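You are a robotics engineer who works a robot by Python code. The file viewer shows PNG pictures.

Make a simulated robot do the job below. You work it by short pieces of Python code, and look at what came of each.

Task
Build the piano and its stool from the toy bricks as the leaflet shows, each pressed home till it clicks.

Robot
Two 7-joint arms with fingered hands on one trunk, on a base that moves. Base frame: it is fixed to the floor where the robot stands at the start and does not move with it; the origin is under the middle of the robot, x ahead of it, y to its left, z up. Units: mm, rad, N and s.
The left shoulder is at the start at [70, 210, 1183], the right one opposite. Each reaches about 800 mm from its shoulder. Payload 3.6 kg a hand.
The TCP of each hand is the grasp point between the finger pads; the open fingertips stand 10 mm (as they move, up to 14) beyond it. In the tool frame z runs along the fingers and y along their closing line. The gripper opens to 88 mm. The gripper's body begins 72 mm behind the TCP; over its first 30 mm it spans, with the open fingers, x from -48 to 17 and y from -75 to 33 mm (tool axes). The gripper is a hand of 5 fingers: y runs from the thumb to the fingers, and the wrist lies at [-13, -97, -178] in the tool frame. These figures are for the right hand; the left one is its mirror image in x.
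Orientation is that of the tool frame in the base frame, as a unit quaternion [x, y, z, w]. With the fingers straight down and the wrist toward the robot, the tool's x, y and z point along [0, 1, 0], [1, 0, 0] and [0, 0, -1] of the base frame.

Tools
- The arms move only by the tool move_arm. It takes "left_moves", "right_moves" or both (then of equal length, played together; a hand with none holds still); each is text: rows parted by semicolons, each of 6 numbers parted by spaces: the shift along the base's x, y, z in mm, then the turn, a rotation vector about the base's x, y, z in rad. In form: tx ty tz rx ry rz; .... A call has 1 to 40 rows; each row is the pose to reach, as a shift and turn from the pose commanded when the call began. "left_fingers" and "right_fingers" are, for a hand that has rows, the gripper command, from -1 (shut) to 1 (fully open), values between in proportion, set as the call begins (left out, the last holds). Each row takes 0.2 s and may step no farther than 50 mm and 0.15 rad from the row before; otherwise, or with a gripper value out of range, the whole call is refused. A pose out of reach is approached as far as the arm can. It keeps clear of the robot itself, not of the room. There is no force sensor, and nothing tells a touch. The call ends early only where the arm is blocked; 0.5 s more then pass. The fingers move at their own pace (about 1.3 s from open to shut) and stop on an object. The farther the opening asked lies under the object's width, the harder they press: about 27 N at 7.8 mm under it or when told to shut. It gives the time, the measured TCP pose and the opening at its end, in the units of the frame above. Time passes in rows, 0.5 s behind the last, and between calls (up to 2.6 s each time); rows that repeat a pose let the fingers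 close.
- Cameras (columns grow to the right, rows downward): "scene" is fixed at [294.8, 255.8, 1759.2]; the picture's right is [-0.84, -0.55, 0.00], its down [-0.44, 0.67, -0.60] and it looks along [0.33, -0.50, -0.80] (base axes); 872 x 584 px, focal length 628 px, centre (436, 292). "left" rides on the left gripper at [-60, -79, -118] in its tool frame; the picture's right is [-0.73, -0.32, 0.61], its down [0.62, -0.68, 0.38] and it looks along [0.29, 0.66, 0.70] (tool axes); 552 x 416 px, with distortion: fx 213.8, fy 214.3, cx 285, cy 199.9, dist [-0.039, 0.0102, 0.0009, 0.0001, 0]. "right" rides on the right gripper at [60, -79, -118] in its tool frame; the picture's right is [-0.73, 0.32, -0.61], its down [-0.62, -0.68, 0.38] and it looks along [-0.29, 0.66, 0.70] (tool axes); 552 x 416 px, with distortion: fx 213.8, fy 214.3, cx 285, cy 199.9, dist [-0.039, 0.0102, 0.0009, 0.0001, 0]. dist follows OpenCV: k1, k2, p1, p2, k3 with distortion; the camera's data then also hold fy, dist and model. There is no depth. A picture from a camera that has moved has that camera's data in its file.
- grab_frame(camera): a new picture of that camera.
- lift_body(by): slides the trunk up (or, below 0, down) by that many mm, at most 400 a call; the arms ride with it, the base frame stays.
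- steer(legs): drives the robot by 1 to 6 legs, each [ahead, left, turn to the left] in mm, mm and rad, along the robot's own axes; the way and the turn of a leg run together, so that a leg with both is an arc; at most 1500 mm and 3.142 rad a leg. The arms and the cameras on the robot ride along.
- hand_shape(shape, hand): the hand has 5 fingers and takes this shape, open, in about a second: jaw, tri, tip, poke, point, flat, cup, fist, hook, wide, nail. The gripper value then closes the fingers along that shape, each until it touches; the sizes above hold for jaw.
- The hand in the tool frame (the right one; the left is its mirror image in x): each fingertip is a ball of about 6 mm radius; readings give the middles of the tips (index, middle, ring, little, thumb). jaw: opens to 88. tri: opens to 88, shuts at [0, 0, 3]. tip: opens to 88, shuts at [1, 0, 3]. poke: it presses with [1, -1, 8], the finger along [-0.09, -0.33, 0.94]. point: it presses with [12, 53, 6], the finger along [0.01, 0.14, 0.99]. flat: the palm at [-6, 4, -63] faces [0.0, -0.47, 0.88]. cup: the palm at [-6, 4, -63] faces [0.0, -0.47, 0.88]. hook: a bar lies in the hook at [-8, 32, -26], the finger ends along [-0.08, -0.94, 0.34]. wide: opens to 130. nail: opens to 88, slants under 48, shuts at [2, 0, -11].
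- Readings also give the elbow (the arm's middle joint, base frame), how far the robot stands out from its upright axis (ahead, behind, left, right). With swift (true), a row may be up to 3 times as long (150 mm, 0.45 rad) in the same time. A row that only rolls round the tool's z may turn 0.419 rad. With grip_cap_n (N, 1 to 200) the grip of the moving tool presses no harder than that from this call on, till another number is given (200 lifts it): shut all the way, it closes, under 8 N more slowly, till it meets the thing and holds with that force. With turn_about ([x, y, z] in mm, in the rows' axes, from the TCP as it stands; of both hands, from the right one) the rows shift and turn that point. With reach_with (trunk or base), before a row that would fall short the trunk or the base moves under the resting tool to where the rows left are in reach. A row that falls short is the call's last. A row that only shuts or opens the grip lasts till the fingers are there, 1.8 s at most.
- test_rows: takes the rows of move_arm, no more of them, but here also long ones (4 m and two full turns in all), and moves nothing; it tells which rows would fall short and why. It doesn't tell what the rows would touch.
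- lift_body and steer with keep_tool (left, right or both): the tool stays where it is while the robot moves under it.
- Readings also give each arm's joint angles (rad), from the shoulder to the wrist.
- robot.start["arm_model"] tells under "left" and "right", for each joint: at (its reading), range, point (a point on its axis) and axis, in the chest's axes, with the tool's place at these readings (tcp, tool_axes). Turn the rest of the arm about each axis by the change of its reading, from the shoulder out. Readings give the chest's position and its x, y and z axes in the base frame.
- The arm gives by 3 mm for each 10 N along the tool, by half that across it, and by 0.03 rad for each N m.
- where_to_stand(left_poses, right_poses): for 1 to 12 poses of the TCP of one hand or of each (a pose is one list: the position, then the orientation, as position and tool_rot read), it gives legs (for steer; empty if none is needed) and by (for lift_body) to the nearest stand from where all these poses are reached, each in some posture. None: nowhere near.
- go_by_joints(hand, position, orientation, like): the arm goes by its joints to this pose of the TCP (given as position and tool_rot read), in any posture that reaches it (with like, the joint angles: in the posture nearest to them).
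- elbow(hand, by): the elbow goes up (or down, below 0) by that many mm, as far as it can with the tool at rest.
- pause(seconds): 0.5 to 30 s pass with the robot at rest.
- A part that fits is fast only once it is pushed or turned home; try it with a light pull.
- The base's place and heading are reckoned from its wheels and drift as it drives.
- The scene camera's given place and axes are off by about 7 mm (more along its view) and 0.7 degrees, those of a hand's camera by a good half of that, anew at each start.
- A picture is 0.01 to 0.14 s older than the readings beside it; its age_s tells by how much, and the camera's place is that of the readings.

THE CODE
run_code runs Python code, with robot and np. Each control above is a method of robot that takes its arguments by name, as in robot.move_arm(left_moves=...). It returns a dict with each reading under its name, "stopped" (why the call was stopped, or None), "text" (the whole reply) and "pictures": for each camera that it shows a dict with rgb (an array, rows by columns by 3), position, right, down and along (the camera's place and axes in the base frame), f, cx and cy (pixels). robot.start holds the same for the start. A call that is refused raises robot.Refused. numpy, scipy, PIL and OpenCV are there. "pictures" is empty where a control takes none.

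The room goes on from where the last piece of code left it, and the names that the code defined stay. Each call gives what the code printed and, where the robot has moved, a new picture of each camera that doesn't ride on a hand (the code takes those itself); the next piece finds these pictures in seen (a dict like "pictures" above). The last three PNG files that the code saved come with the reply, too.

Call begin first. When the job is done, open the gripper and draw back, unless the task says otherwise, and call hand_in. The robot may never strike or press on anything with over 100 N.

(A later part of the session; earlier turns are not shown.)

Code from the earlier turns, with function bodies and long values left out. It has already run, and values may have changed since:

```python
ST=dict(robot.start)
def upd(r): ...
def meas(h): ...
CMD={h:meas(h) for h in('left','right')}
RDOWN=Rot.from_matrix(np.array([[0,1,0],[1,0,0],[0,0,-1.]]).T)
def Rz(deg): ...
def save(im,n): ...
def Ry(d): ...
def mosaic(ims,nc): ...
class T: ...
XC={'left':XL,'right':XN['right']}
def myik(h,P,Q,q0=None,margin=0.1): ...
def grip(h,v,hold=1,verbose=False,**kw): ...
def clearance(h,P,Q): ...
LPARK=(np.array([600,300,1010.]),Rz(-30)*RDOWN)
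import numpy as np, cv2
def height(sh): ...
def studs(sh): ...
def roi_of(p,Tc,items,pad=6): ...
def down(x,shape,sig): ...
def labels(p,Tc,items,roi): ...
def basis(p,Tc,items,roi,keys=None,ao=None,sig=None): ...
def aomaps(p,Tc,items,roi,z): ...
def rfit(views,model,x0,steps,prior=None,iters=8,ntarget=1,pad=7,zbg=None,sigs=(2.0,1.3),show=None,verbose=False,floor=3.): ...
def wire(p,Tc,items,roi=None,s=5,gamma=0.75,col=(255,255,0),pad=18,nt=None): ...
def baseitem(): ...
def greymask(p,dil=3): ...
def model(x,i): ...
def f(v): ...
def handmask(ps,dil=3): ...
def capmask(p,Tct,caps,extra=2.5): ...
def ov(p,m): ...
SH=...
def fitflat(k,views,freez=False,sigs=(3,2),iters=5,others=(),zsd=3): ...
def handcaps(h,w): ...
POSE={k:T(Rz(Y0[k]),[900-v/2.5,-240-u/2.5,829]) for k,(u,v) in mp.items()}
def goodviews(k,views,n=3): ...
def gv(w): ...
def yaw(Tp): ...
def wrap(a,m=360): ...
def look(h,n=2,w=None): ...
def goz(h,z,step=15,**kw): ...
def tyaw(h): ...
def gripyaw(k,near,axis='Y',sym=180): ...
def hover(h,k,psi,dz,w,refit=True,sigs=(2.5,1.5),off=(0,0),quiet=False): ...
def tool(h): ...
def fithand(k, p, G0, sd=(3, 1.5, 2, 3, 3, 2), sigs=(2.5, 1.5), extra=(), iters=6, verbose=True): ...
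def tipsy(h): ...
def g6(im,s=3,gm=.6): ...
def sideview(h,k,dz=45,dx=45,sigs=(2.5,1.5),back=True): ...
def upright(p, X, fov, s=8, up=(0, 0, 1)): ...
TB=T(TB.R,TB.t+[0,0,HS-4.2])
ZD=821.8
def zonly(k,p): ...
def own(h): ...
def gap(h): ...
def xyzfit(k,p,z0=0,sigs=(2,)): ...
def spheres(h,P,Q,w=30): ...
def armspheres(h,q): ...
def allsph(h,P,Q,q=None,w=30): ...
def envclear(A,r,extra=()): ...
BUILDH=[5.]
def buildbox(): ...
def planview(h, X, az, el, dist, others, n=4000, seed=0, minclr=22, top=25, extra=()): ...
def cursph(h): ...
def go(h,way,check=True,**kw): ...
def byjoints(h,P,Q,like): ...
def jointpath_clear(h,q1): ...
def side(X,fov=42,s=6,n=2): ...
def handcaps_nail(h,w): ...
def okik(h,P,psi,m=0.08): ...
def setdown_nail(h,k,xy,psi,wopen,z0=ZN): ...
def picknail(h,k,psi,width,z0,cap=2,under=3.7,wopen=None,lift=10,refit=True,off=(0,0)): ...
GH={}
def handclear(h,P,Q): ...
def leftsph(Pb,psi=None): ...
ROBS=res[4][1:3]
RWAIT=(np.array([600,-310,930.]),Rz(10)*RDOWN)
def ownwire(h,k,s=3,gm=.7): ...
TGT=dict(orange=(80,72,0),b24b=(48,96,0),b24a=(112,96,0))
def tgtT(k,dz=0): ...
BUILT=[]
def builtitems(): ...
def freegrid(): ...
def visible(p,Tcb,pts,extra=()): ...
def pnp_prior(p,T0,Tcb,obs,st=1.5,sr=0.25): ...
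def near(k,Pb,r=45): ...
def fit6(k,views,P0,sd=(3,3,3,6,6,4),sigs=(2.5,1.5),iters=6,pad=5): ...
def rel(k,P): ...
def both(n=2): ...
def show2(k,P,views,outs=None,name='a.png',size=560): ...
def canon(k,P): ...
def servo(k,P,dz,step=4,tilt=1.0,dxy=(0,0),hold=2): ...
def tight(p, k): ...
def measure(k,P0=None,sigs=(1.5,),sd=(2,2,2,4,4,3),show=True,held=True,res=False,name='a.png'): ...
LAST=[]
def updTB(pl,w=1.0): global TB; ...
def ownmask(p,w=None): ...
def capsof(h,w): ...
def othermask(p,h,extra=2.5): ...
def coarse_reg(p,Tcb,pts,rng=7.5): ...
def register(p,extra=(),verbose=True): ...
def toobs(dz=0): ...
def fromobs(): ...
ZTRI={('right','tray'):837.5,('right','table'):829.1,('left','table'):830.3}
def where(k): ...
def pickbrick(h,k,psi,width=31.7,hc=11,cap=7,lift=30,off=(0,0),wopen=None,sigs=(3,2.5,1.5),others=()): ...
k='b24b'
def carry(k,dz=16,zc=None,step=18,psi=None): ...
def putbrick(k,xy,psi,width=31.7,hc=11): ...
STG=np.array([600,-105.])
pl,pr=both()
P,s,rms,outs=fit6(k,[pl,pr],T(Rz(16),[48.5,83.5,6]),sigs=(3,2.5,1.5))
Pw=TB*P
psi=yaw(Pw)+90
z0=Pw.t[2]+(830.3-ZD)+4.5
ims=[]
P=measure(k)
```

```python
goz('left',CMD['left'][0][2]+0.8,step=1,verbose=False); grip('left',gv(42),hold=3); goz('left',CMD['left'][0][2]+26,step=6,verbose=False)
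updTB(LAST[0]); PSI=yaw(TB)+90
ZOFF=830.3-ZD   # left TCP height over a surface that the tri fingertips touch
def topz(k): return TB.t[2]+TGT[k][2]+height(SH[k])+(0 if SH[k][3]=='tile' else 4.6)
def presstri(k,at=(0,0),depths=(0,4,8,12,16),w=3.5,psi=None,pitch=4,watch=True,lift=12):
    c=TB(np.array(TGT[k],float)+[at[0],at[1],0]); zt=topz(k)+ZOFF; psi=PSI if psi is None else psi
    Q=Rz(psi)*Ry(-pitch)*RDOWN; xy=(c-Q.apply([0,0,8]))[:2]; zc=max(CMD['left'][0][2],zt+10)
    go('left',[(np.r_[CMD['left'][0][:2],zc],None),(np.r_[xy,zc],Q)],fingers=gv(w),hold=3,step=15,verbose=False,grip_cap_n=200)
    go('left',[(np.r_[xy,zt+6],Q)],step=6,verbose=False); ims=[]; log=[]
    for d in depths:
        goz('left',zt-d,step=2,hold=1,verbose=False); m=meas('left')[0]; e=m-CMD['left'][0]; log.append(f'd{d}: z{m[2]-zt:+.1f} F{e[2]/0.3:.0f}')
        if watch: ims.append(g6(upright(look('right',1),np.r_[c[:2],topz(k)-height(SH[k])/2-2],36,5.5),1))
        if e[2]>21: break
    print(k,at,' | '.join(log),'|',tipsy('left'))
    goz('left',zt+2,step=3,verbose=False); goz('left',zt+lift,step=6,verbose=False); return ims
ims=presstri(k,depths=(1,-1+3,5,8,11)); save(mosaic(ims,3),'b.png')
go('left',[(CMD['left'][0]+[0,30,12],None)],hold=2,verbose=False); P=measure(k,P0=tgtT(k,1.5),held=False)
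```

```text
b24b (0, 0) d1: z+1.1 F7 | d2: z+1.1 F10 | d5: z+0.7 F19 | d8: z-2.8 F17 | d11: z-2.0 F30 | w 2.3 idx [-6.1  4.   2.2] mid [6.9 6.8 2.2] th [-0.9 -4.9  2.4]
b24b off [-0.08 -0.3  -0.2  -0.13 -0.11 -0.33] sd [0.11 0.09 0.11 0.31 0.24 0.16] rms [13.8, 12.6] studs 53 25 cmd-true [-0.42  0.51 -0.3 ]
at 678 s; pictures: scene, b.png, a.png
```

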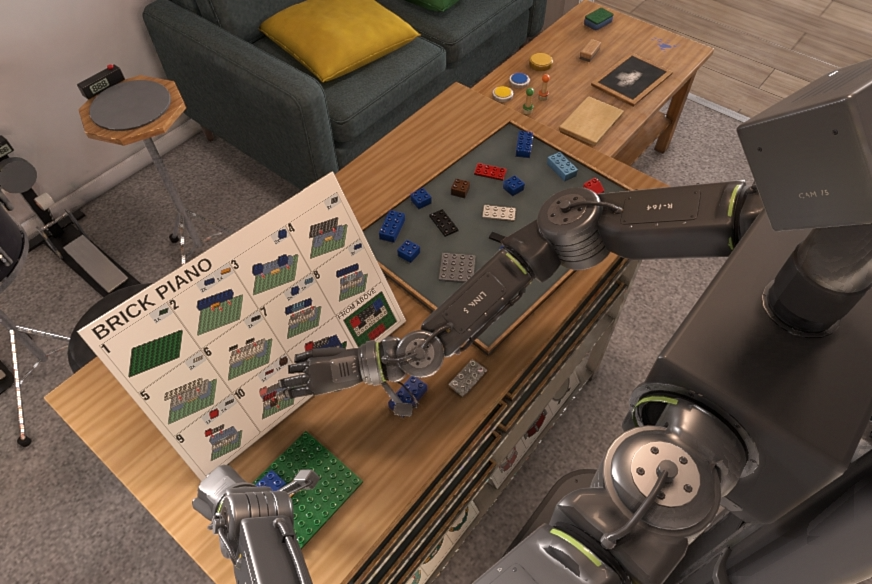

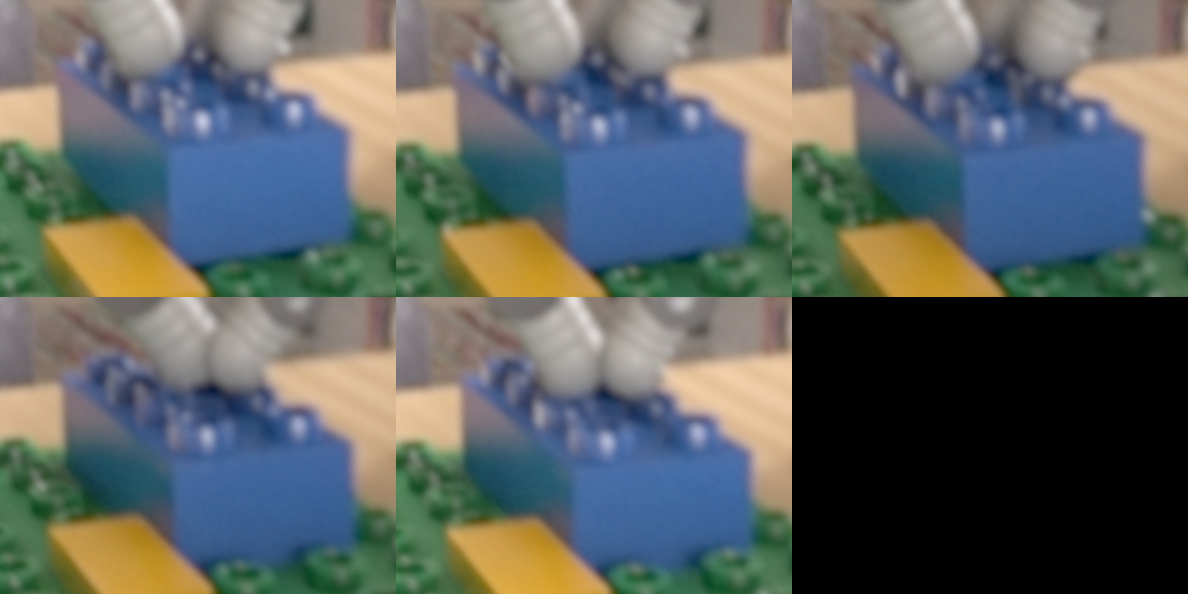

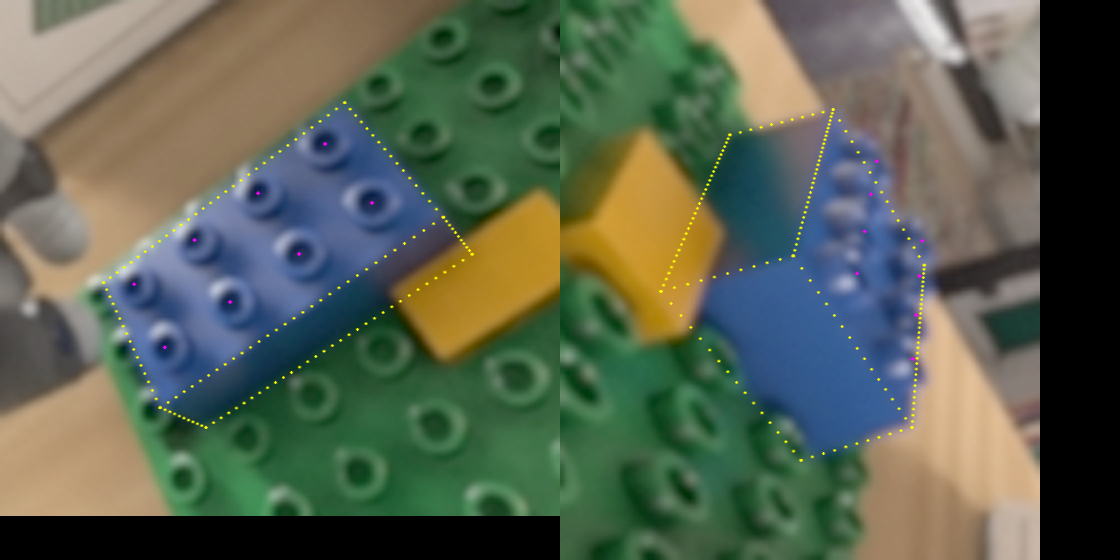

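```python
BUILT.append(k); updTB(LAST[0]); PSI=yaw(TB)+90; BUILDH[0]=24
TGT.update(b22a=(32,64,0),b22b=(128,64,0),grey1=(48,80,19.2),grey2=(112,80,19.2),white1=(48,64,25.6),white2=(112,64,25.6),t1=(48,72,32),t2=(112,72,32),
  lblue=(80,96,25.6),b22c=(32,96,25.6),b22d=(128,96,25.6),b24c=(48,96,44.8),b24d=(112,96,44.8),slope=(32,96,64),blk=(80,96,64),brown=(80,16,0),red=(80,16,19.2))
def pickbrick(h,k,psi,width=31.7,hc=11,cap=4,lift=30,off=(0,0),wopen=None,sigs=(3,2.5,1.5),others=(),under=7.7):
    if ST[h+'_shape']!='tri': upd(robot.hand_shape(shape='tri',hand=h))
    z0=ZTRI[h,where(k)]+hc-6; grip(h,gv(wopen or width+15),hold=1,grip_cap_n=cap)
    f=lambda:POSE[k].t[:2]+Rz(psi).apply([off[1],off[0],0])[:2]
    zc=max(CMD[h][0][2],z0+45); sx=-1 if h=='right' else 1
    go(h,[(np.r_[CMD[h][0][:2],zc],None),(np.r_[f(),zc],Rz(psi)*RDOWN),(np.r_[f()+(Rz(psi)*RDOWN).apply([sx*18,0,0])[:2],z0+34],None)],step=30,hold=2,verbose=False)
    p=look(h); y0=yaw(POSE[k]); fitflat(k,[p],sigs=sigs,others=others); psi+=wrap(yaw(POSE[k])-y0)
    roi=roi_of(p,p['Tc'],[(SH[k],POSE[k])],60); u,v=(roi[0]+roi[2])//2,(roi[1]+roi[3])//2
    ims=[wire(p,p['Tc'],[(SH[k],POSE[k])],roi=(max(0,u-80),max(0,v-80),max(0,u-80)+160,max(0,v-80)+160),s=2.2,gamma=.65)]
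    go(h,[(np.r_[f(),z0+30],Rz(psi)*RDOWN),(np.r_[f(),z0],None)],step=10,hold=1,verbose=False); e=meas(h)[0]-CMD[h][0]
    if e[2]>2.5: goz(h,z0+35); save(ims[0],'e.png'); raise RuntimeError(f'blocked on the way down {e}')
    GH[h]=tool(h).inv()*POSE[k]
    grip(h,gv(width+5),hold=1); grip(h,gv(width-under),hold=4,grip_cap_n=cap)
    goz(h,z0+8,step=4,verbose=False); goz(h,z0+lift,step=8,hold=1,verbose=False); print(k,'gap',gap(h),'w',ST[h+'_grip_width']); ims.append(ownwire(h,k,2.2,.65))
    return ims
def held(h,k,tol=4):
    # does the part show where the hand should hold it?
    p=look(h); Tp=tool(h)*GH[h]; best=[]
    model=lambda x,i:(p['Tc'],[(SH[k],T(t=[0,0,x[0]])*Tp)])
    x,sd,rms,_=rfit([p],model,[0.],[.4],sigs=(2.5,1.5),iters=3,prior=([0],[4])); print(' in hand: dz',x,'rms',rms); return abs(x[0])<tol
def lwait(): go('left',[(np.r_[CMD['left'][0][:2],max(CMD['left'][0][2],TB.t[2]+BUILDH[0]+45)],None),((640,170,max(900,TB.t[2]+BUILDH[0]+45)),None)],verbose=False)
lwait(); fromobs()
STB=np.array([632,-180.])
k2='b22a'; ims=pickbrick('right',k2,gripyaw(k2,0,sym=90)); ok=held('right',k2); save(mosaic(ims,2),'b.png')
```

```text
b22a T(t=[ 772.07 -351.89  830.3 ], ypr=[-0.92  0.    0.  ]) d [1.88 1.64 0.32] sd [0.1  0.1  0.33] rms [4.0]
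b22a gap 23.7 w 22.5
 in hand: dz [0.48] rms [4.4]
at 695 s; pictures: scene, b.png
```

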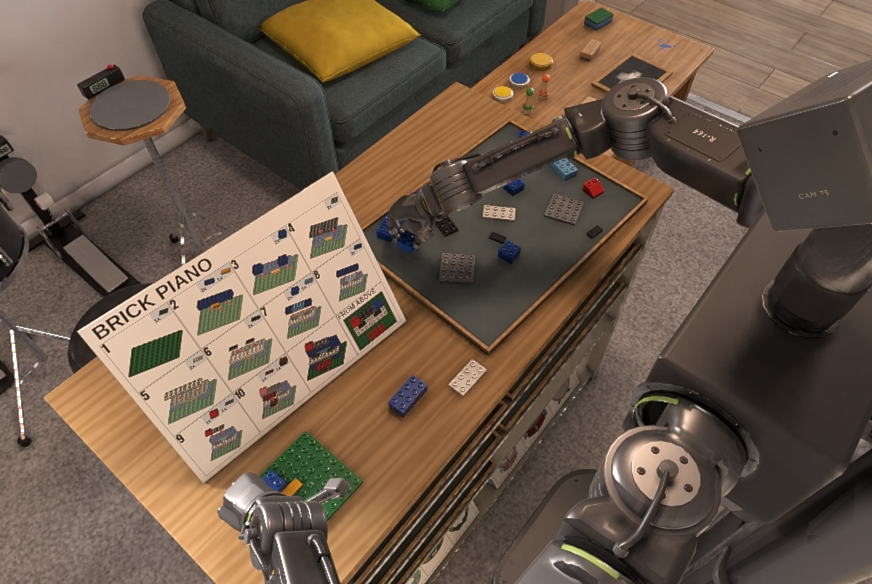

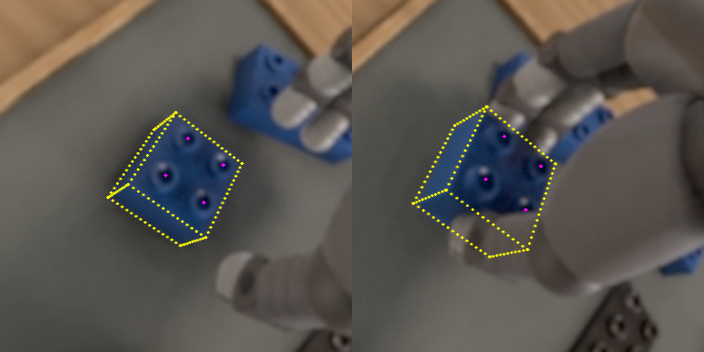

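```python
import inspect,time
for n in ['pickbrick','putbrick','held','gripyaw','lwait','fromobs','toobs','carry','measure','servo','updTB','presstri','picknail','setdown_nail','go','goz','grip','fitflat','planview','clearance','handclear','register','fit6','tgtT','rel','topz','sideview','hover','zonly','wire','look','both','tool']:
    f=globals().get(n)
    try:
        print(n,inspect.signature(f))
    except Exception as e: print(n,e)
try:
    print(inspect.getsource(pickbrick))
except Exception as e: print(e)
print(STG,STB,RWAIT,ROBS,LPARK)
print(SH)
print(TGT)
```

```text
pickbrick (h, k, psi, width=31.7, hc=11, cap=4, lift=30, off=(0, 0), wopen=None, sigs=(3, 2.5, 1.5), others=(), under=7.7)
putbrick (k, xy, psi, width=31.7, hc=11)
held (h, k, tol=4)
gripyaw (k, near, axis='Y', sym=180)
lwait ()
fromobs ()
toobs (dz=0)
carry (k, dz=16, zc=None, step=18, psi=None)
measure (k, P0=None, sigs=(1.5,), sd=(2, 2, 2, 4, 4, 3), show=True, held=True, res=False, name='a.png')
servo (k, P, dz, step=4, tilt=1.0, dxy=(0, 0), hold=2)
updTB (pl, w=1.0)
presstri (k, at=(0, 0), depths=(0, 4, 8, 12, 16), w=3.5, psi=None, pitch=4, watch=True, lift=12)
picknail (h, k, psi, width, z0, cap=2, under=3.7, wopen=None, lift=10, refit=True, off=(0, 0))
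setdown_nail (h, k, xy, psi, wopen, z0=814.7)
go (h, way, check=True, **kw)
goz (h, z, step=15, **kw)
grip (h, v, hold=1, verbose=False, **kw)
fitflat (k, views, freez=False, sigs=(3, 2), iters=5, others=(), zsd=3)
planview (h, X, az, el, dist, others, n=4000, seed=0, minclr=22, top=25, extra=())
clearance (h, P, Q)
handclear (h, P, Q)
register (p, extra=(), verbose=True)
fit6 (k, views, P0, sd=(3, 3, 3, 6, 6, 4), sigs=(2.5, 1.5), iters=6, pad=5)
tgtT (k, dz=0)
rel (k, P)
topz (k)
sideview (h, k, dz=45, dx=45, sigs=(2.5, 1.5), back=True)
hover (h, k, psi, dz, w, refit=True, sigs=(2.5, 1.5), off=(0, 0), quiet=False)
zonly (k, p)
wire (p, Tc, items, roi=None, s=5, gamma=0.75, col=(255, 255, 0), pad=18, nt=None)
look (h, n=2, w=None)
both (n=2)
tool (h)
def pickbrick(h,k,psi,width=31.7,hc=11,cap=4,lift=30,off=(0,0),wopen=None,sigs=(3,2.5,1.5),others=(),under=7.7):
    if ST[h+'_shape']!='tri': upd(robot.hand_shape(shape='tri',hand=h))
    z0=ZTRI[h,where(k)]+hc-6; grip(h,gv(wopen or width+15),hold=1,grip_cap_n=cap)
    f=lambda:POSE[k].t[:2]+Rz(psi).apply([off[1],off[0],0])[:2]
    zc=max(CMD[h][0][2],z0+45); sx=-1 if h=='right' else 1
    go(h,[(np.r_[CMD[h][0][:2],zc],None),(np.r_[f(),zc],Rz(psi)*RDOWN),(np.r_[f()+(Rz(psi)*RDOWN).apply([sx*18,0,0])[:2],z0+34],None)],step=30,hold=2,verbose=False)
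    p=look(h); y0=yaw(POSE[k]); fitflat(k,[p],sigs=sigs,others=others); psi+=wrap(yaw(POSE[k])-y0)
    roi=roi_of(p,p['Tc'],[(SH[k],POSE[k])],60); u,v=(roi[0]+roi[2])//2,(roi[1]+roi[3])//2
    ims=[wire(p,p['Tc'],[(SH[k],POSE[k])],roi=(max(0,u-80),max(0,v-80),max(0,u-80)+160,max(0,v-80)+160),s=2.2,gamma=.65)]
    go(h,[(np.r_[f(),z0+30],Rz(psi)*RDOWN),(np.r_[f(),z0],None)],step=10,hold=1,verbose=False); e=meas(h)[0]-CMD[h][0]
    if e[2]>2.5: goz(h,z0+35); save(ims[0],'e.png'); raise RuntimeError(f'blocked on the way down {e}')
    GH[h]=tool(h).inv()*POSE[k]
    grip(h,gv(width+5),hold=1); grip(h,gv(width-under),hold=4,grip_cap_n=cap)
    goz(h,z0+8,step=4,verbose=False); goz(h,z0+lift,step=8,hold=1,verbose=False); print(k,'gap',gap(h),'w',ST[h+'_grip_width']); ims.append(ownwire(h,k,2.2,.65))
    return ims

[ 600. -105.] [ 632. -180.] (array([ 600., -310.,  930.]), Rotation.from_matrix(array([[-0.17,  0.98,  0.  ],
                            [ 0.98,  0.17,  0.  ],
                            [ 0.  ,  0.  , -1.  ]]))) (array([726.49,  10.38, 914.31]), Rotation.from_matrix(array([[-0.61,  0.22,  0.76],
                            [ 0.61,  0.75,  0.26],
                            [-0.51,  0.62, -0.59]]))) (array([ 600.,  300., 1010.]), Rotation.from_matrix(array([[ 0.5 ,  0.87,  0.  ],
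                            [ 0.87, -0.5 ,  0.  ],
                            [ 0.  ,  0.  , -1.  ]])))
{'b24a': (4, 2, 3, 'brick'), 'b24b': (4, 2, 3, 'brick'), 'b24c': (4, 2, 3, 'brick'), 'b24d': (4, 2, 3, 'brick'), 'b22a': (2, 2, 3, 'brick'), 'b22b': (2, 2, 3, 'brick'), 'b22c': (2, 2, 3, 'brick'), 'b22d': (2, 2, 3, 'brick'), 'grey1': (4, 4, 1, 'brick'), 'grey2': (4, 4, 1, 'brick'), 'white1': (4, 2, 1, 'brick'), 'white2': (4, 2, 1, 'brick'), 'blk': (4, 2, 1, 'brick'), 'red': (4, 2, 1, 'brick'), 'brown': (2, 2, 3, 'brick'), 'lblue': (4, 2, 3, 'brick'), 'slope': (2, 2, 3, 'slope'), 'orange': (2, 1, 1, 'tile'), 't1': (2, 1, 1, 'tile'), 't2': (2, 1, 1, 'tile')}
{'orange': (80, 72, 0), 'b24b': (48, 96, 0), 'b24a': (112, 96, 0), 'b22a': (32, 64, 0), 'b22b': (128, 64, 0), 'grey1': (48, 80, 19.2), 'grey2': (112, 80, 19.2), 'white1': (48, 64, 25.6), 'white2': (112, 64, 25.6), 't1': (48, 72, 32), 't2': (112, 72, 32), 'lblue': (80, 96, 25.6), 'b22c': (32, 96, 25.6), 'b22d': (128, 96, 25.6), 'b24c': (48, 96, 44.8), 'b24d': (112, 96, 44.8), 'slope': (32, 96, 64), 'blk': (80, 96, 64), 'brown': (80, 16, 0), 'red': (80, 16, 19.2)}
at 695 s; pictures: none, as the robot has not moved
```

```python
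putbrick('b22a',STB,PSI)
go('right',[(np.r_[CMD['right'][0][:2],900],None),RWAIT],step=30,verbose=False)
k='b24a'
ims=pickbrick('left',k,gripyaw(k,0))
save(mosaic(ims),'e.png')
print(POSE['b22a'])
```

```text
carried: gap 23.7
b24a T(t=[ 600.28 -102.02  821.8 ], ypr=[-94.35   0.     0.  ]) d [0.28 2.98 2.09] sd [0.07 0.09 0.16] rms [5.9]
b24a gap 27.9 w 27.2
Traceback (most recent call last):
  File "code110", line 5, in <module>
    save(mosaic(ims),'e.png')
         ~~~~~~^^^^^
TypeError: mosaic() missing 1 required positional argument: 'nc'
at 717 s; pictures: scene
```

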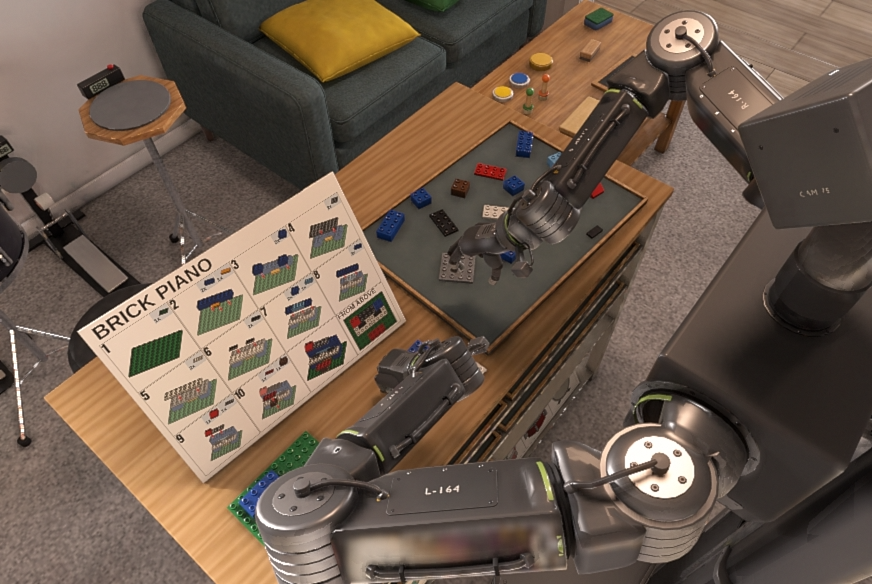

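```python
save(mosaic(ims,2),'e.png')
carry(k,dz=14); toobs(0)
P=measure(k,sigs=(2.5,1.5))
print(gap('left'))
```

```text
b24a off [ 0.57 -0.22 13.13  0.19  2.26 -0.01] sd [0.12 0.11 0.08 0.22 0.14 0.16] rms [7.1, 9.8] studs 41 19 cmd-true [-0.87  0.3  -0.01]
28.7
at 726 s; pictures: scene, e.png, a.png
```

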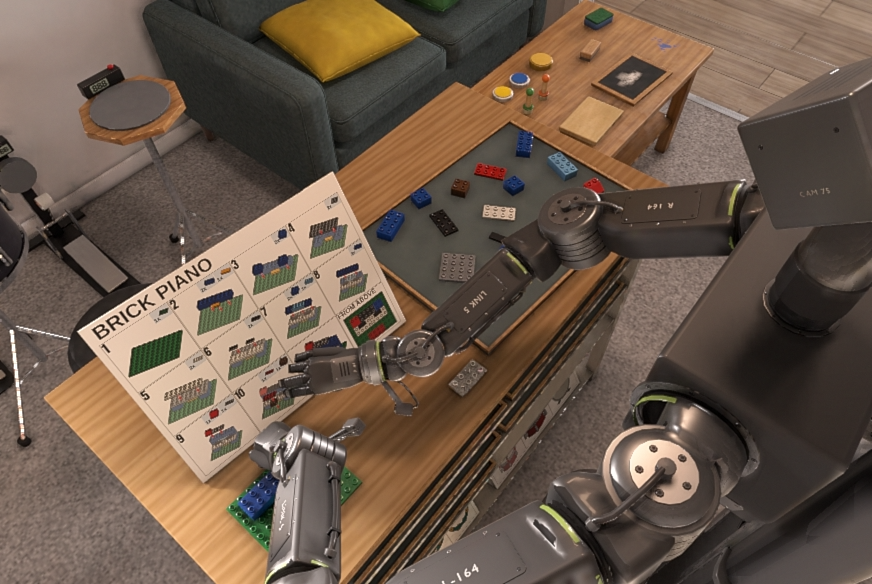

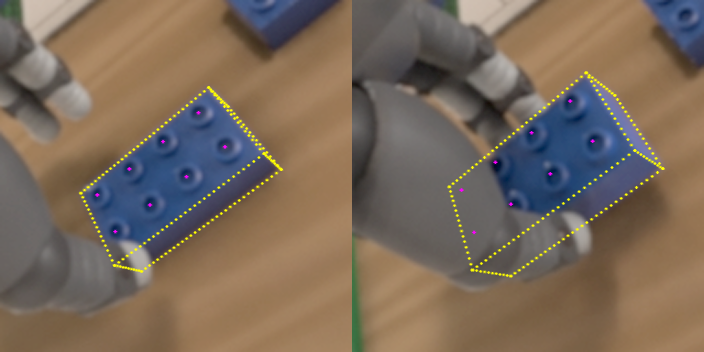

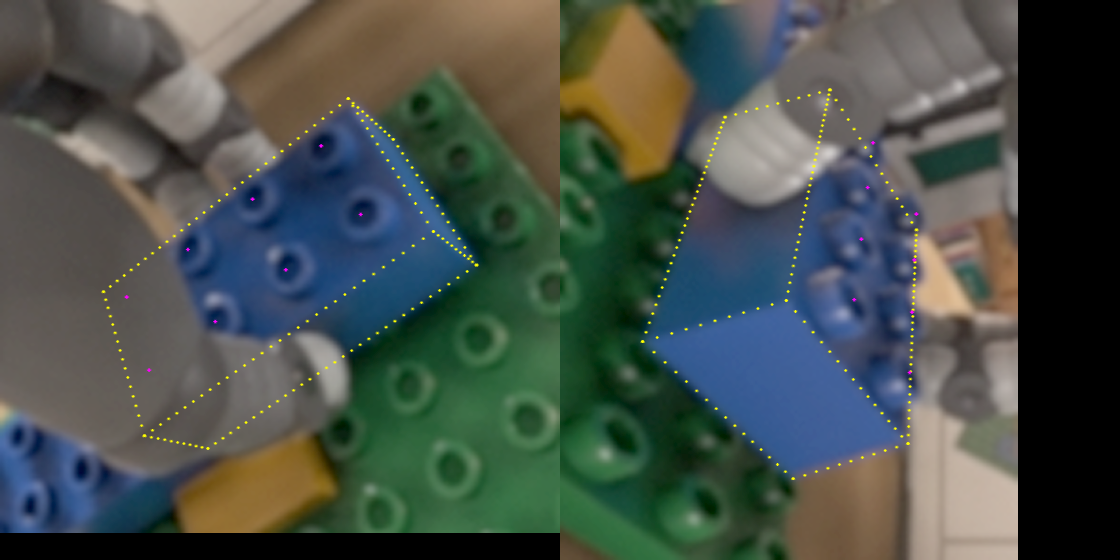

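```python
def lower(k,P,dxy=(0,0),steps=((8,1.0),(5.3,.7))):
    for dz,t in steps:
        servo(k,P,dz,tilt=t,dxy=dxy); P=measure(k,show=False)
    return P
P=lower(k,P,dxy=(0.3,0))
servo(k,P,2.5,tilt=0,step=1.5,dxy=(0.15,0)); P=measure(k)
```

```text
b24a off [ 0.51  0.21  8.51 -0.34 -0.02 -0.04] sd [0.12 0.1  0.07 0.23 0.12 0.13] rms [7.2, 8.2] studs 39 19 cmd-true [-1.19  0.07 -0.71]
b24a off [ 0.32 -0.13  5.22 -0.1   0.54  0.15] sd [0.13 0.11 0.07 0.23 0.12 0.14] rms [7.6, 7.9] studs 37 19 cmd-true [-1.44  0.43 -0.72]
b24a off [-0.15 -0.05  3.56 -0.14 -0.67 -0.02] sd [0.12 0.12 0.08 0.23 0.13 0.15] rms [7.2, 7.7] studs 37 19 cmd-true [-0.95  0.28 -1.52]
at 729 s; pictures: scene, a.png
```

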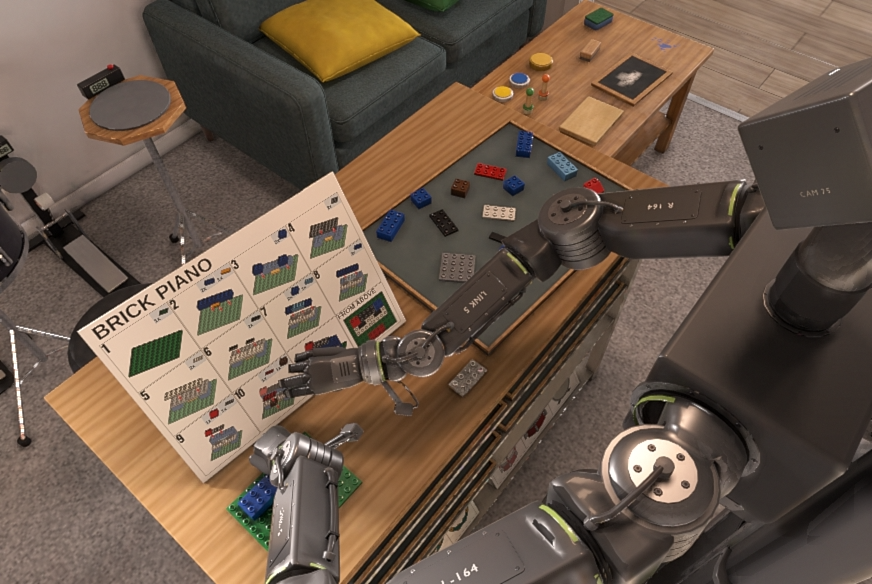

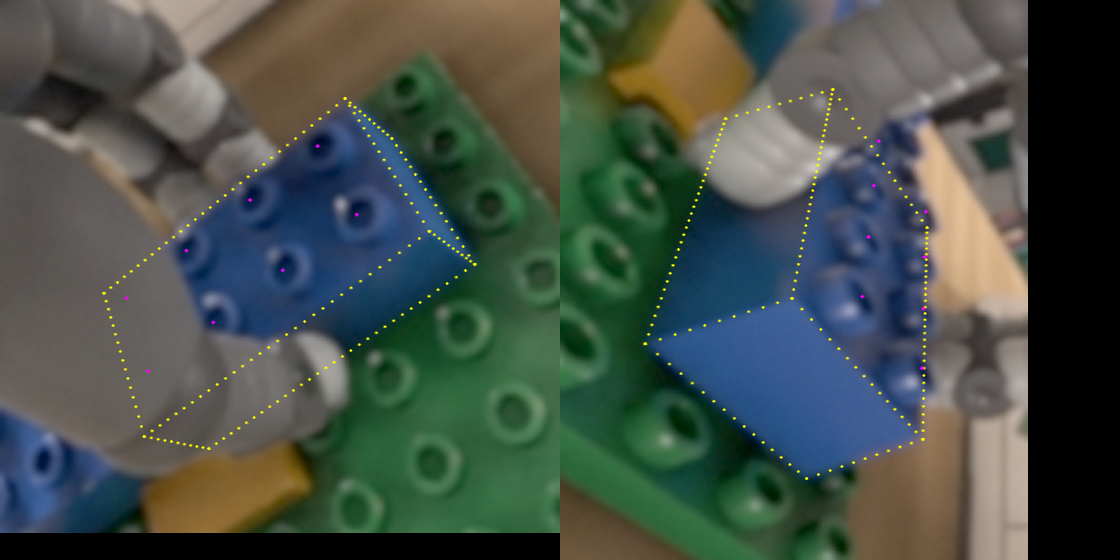

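```python
def release(w=42,up=26):
    global PSI
    z=CMD['left'][0][2]; goz('left',z+0.8,verbose=False); grip('left',gv(w),hold=3); goz('left',z+up,step=8,verbose=False)
    updTB(LAST[0]); PSI=yaw(TB)+90
release()
ims=presstri(k,depths=(1,3,6,9,12),w=1.5)
save(mosaic(ims,3),'e.png')
go('left',[(CMD['left'][0]+[0,30,12],None)],hold=1,verbose=False)
P=measure(k,P0=tgtT(k,1.0),held=False,sigs=(2.5,1.5))
```

```text
b24a (0, 0) d1: z+1.7 F9 | d3: z+1.4 F15 | d6: z+1.2 F24 | d9: z-2.2 F23 | d12: z-3.4 F29 | w 2.8 idx [-6.8  3.3  1.3] mid [7.9 3.6 2.5] th [ 1.2 -4.5  1.3]
b24a off [ 0.17 -0.11  0.14  0.11 -0.54 -0.4 ] sd [0.12 0.11 0.09 0.28 0.19 0.18] rms [7.2, 9.9] studs 45 17 cmd-true [-0.64  0.47 -0.1 ]
at 744 s; pictures: scene, e.png, a.png
```

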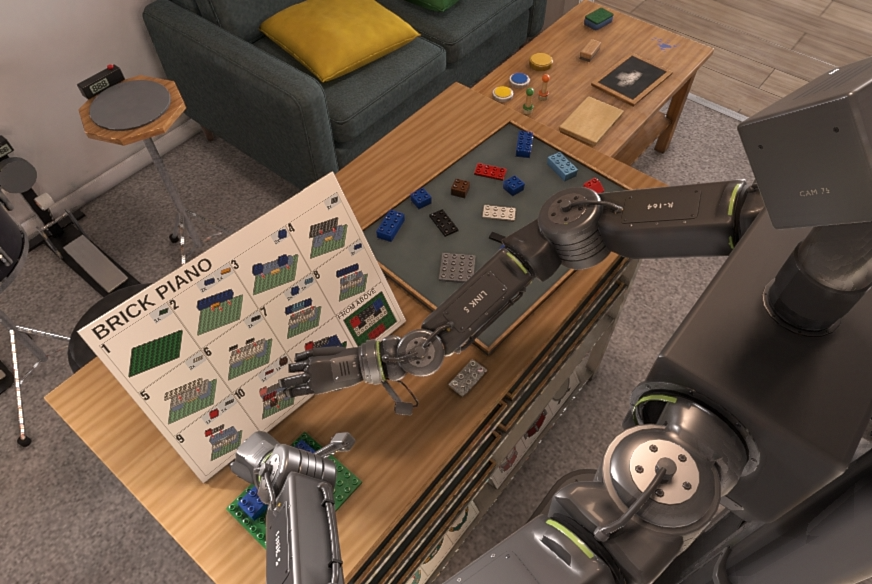

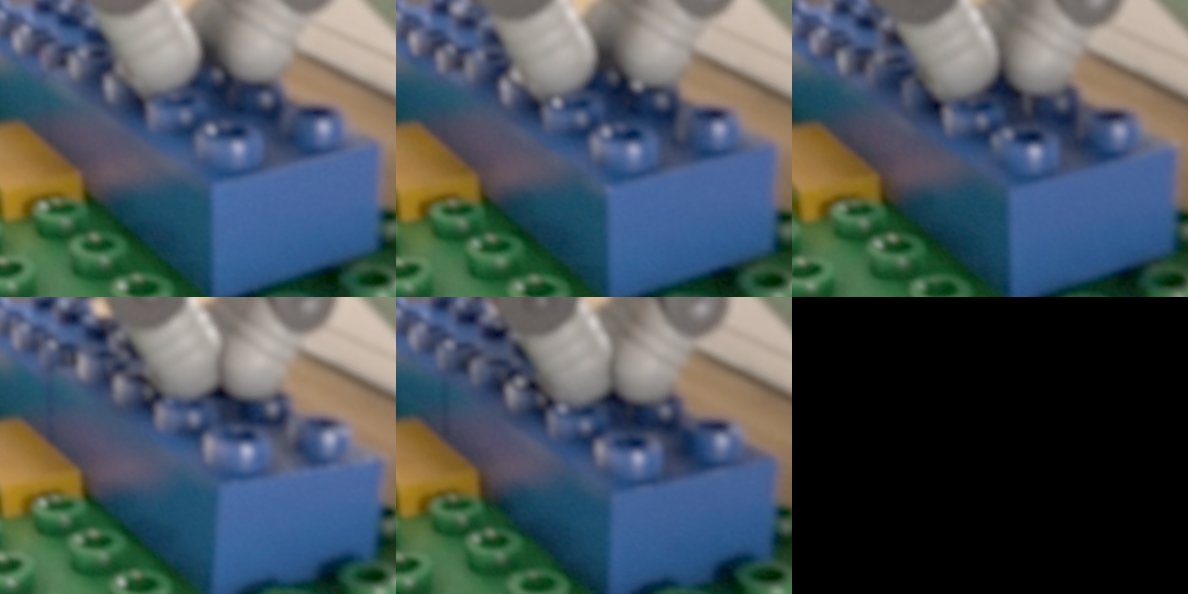

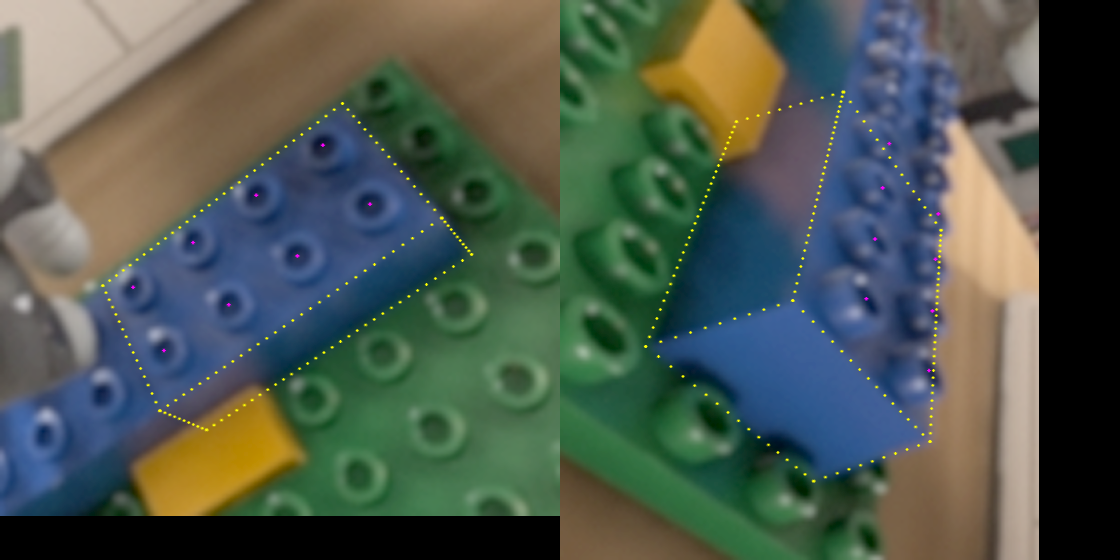

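```python
BUILT.append('b24a'); updTB(LAST[0]); PSI=yaw(TB)+90; print(TB,PSI)
print([ (k_,v) for k_,v in ST.items() if 'tip' in k_])
```

```text
T(t=[595.   210.16 828.2 ], ypr=[-96.35   0.     0.  ]) -6.353349712781281
[('left_fingertips', [[-7.2, 6.8, 3.2], [6.9, 6.9, 2.8], [20.7, -6.4, -48.0], [31.3, -5.6, -51.2], [0.1, -7.7, 2.0]]), ('right_fingertips', [[6.6, 10.2, 3.9], [-7.6, 10.4, 3.3], [-21.4, -6.3, -45.5], [-30.4, -6.9, -51.7], [0.4, -11.2, 2.9]])]
at 744 s; pictures: none, as the robot has not moved
```

```python
lwait(); fromobs()
k2='b22b'
ims=pickbrick('right',k2,gripyaw(k2,0,sym=90)); ok=held('right',k2)
save(mosaic(ims,2),'e.png')
if ok:
    putbrick(k2,STG,PSI); go('right',[(np.r_[CMD['right'][0][:2],900],None),RWAIT],step=30,verbose=False)
```

```text
b22b T(t=[ 610.12 -456.18  830.3 ], ypr=[-3.27  0.    0.  ]) d [3.   3.28 4.81] sd [0.16 0.16 0.59] rms [7.1]
b22b gap 29.2 w 28.9
 in hand: dz [-0.34] rms [5.3]
carried: gap 27.7
at 772 s; pictures: scene, e.png
```

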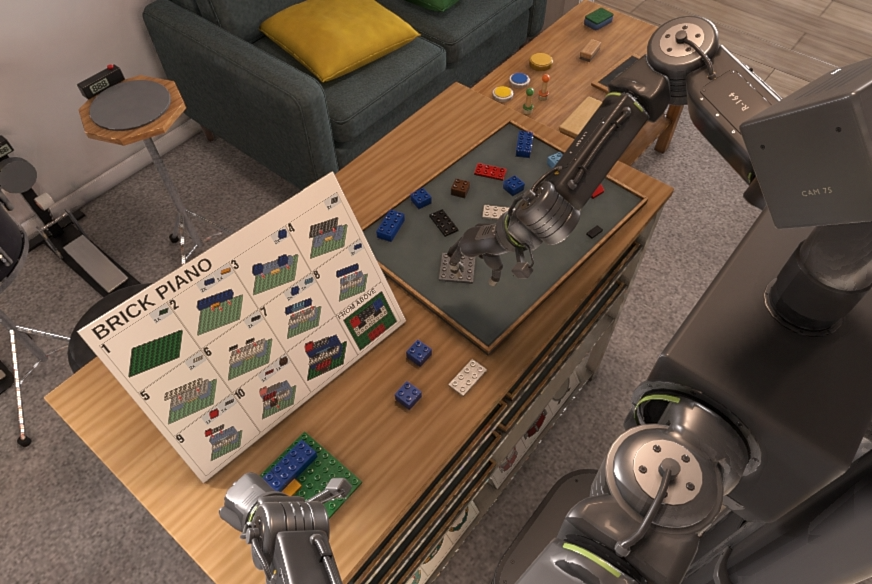

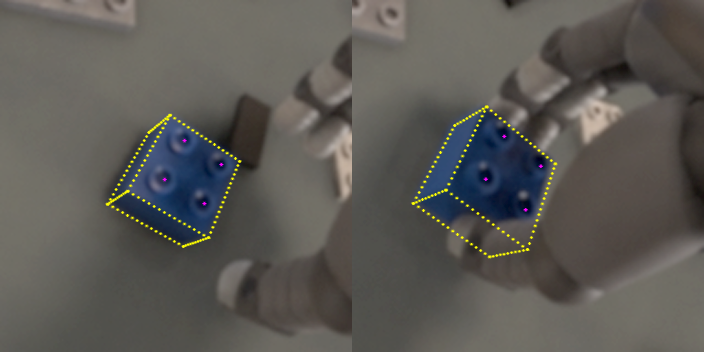

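```python
def chk(k,psi,dz=0,hc=13.5,obs=None):
    P=TB(np.array(TGT[k],float))+[0,0,hc+dz]; Q=Rz(psi)*RDOWN
    q=myik('left',P,Q); Po,Qo=obs or ROBS
    A,r=allsph('left',P,Q,q) if q is not None else spheres('left',P,Q)
    qo=myik('right',Po,Qo); B,s=allsph('right',Po,Qo,qo)
    print(k,P,'ik',None if q is None else np.round(q,2),'leaflet',clearance('left',P,Q),'hands',round((np.linalg.norm(A[:,None]-B[None],axis=2)-r[:,None]-s[None]).min()))
    return A,r
for k in('b22a','b22b'):
    A,r=chk(k,PSI-90)
    X=TB(np.array(TGT[k],float))+[0,0,10]
    for c in planview('right',X,(-160,-110),(15,40),(90,170),[(A,r)],n=3000): print('   ',round(c[0]),c[1],c[3],np.round(c[4],2))
print(TB.inv()*T(ROBS[1],ROBS[0])*XC['right'], np.round(myik('right',*ROBS),2), ST['right_joint angles'])
```

```text
b22a [655.06 171.27 841.7 ] ik [ 1.22  1.11 -1.71  1.07  2.34 -1.24 -1.91] leaflet (67, 12) hands 87
b22b [644.44  75.86 841.7 ] ik [ 1.27  1.11 -1.75  1.39  2.25 -1.02 -1.64] leaflet (59, 12) hands 22
    96 [697.29 -22.4  919.58] (-130, 20, 160, 78, 94) [ 1.21 -0.17 -2.05  1.29 -0.55 -1.09  1.5 ]
    103 [664.74 -27.78 867.48] (-155, 31, 150, 95, 186) [ 0.69 -0.24 -1.49  1.2  -0.65 -1.23  1.56]
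    103 [651.5  -36.48 881.31] (-156, 21, 159, 77, 178) [ 0.55 -0.22 -1.44  1.21 -1.02 -1.23  1.56]
T(t=[250.02  15.    79.31], ypr=[ 14.14 -69.06 -66.06]) [ 1.13 -0.16 -1.84  1.09 -0.71 -0.57  1.55] [1.7, 0.613, -2.075, 2.15, 0.695, -1.056, 1.597]
at 772 s; pictures: none, as the robot has not moved
```

```python
k='b22a'
ims=pickbrick('left',k,gripyaw(k,PSI-90,sym=90))
save(mosaic(ims,2),'e.png')
carry(k,dz=14,psi=PSI-90); toobs(0)
P=measure(k,sigs=(2.5,1.5))
print(gap('left'))
```

```text
b22a T(t=[ 629.39 -179.32  821.8 ], ypr=[-4.75  0.    0.  ]) d [-2.61  0.68  1.75] sd [0.1  0.1  0.38] rms [10.6]
b22a gap 28.1 w 29.5
b22a off [-1.5  -0.42 15.19  0.61  2.39  2.33] sd [0.26 0.11 0.17 0.57 0.79 0.31] rms [11.1, 16.7] studs 24 16 cmd-true [ 0.29  0.75 -1.12]
28.6
at 794 s; pictures: scene, e.png, a.png
```

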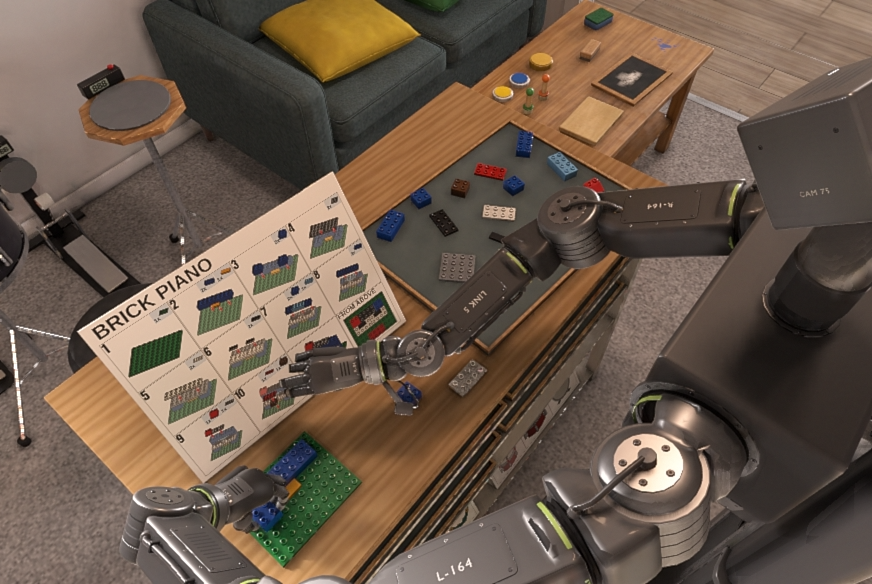

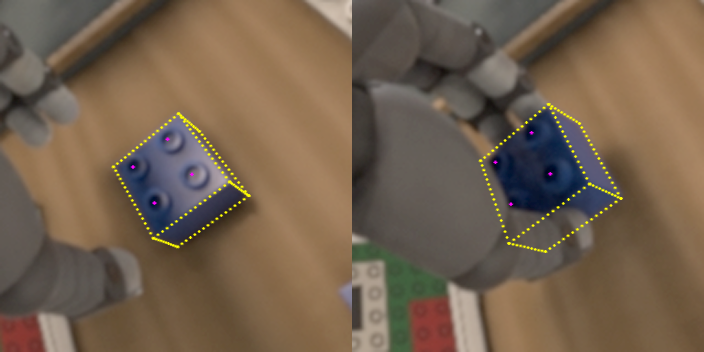

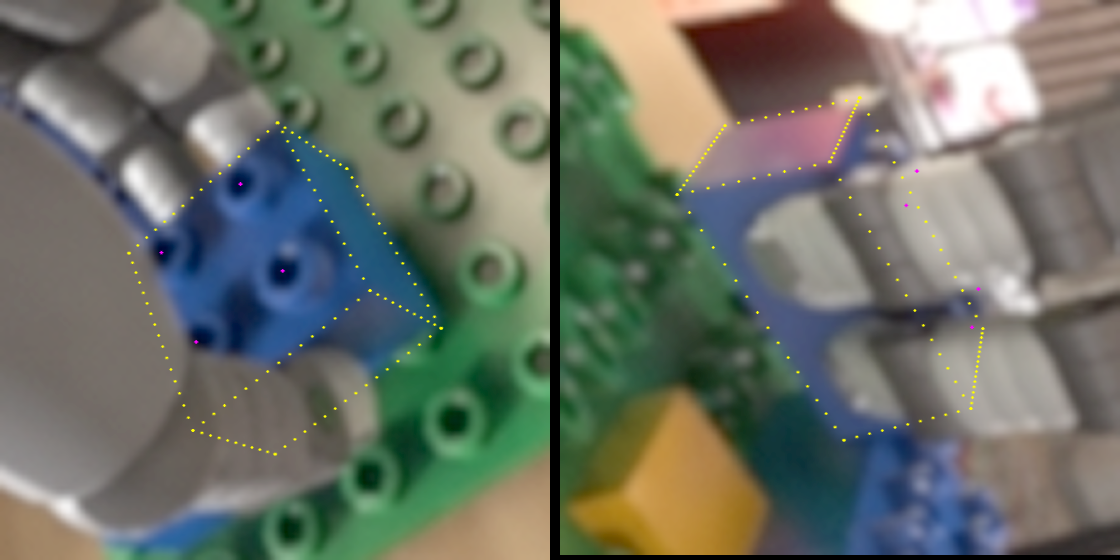

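```python
P=lower(k,P,dxy=(0,-0.35),steps=((11,1.0),(8,0.8),(5.5,.5)))
show2(k,P,LAST)
```

```text
b22a off [ 1.33 -0.17 10.25 -0.28 -2.28 -1.63] sd [0.26 0.09 0.14 0.4  0.65 0.33] rms [11.6, 11.5] studs 21 16 cmd-true [ 0.14  0.88 -0.7 ]
b22a off [-0.02 -1.22  8.24  0.13 -1.7   0.37] sd [0.25 0.1  0.14 0.44 0.61 0.36] rms [11.9, 11.3] studs 22 15 cmd-true [ 0.67  1.62 -1.48]
b22a off [ 0.31  0.04  4.65  0.69 -1.18  0.  ] sd [0.25 0.09 0.15 0.45 0.68 0.36] rms [10.4, 12.3] studs 22 15 cmd-true [ 0.51  1.43 -0.96]
at 797 s; pictures: scene, a.png
```

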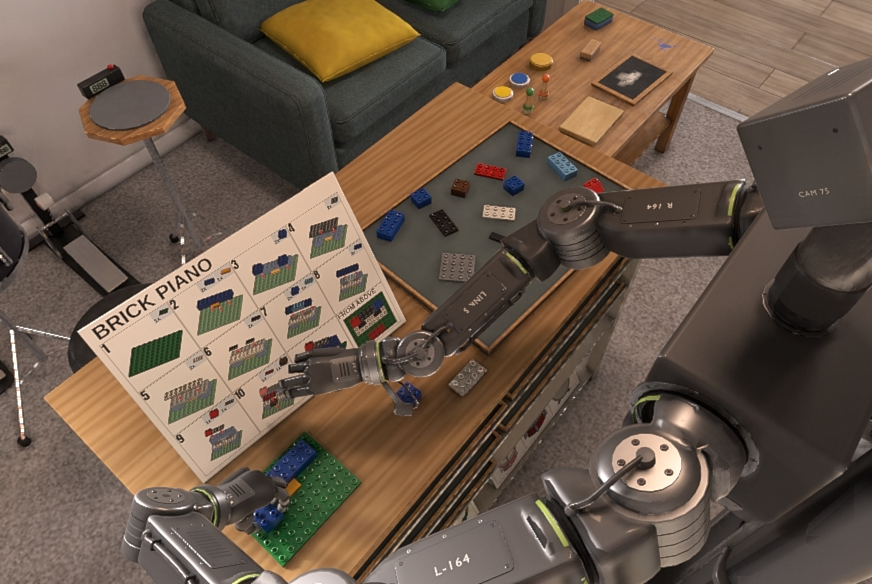

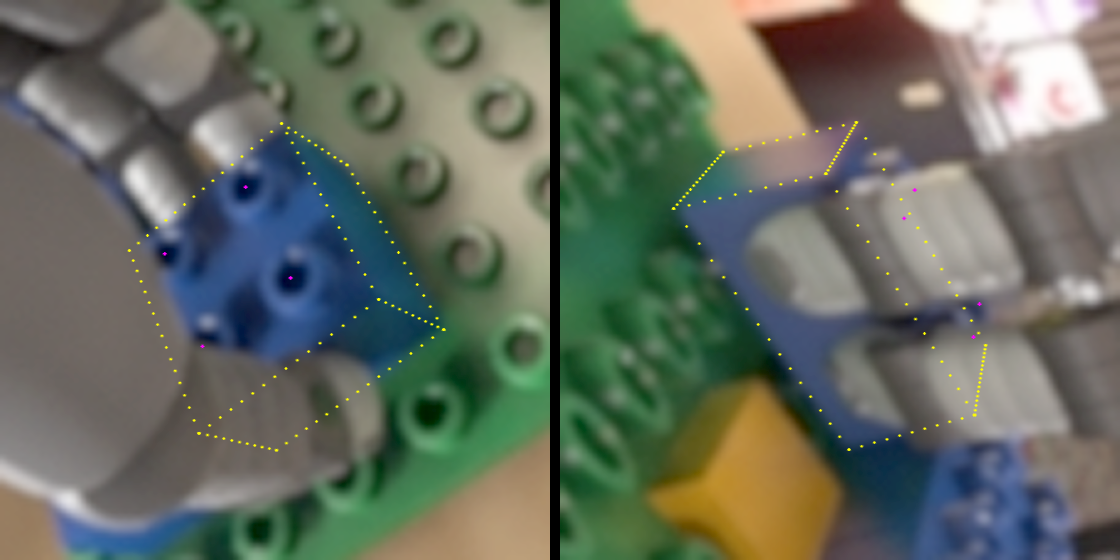

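```python
servo(k,P,2.5,tilt=0.3,step=1.5,dxy=(0,-0.1)); P=measure(k)
```

```text
b22a off [ 0.9   0.12  3.29  0.6  -2.14 -0.42] sd [0.26 0.09 0.16 0.47 0.69 0.34] rms [11.4, 10.8] studs 22 15 cmd-true [ 0.26  1.27 -1.43]
at 798 s; pictures: scene, a.png
```

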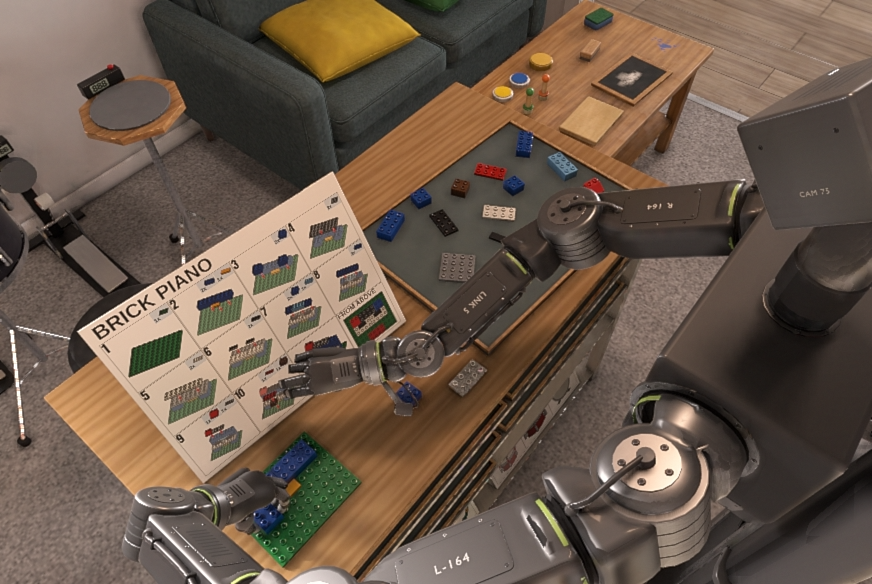

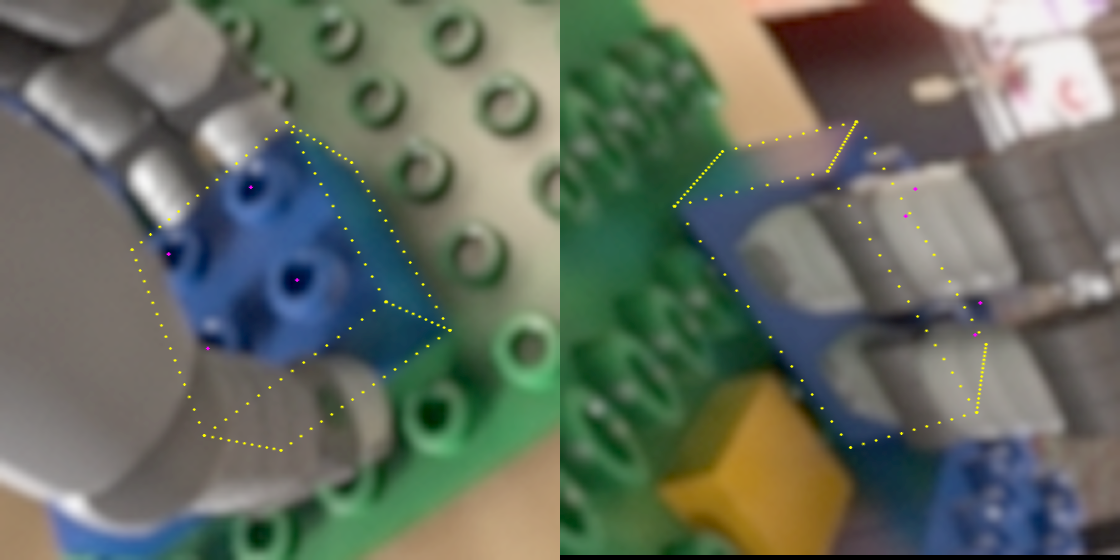

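```python
release()
P=measure(k,P0=tgtT(k,3.5),held=False,sigs=(2.5,1.5),sd=(1.5,1.5,1.5,2,2,2))
```

```text
b22a off [-0.3   0.24  3.62  1.33  0.14  0.23] sd [0.14 0.07 0.12 0.33 0.42 0.25] rms [9.8, 10.5] studs 23 15 cmd-true [-0.45  0.05 -0.7 ]
at 801 s; pictures: scene, a.png
```

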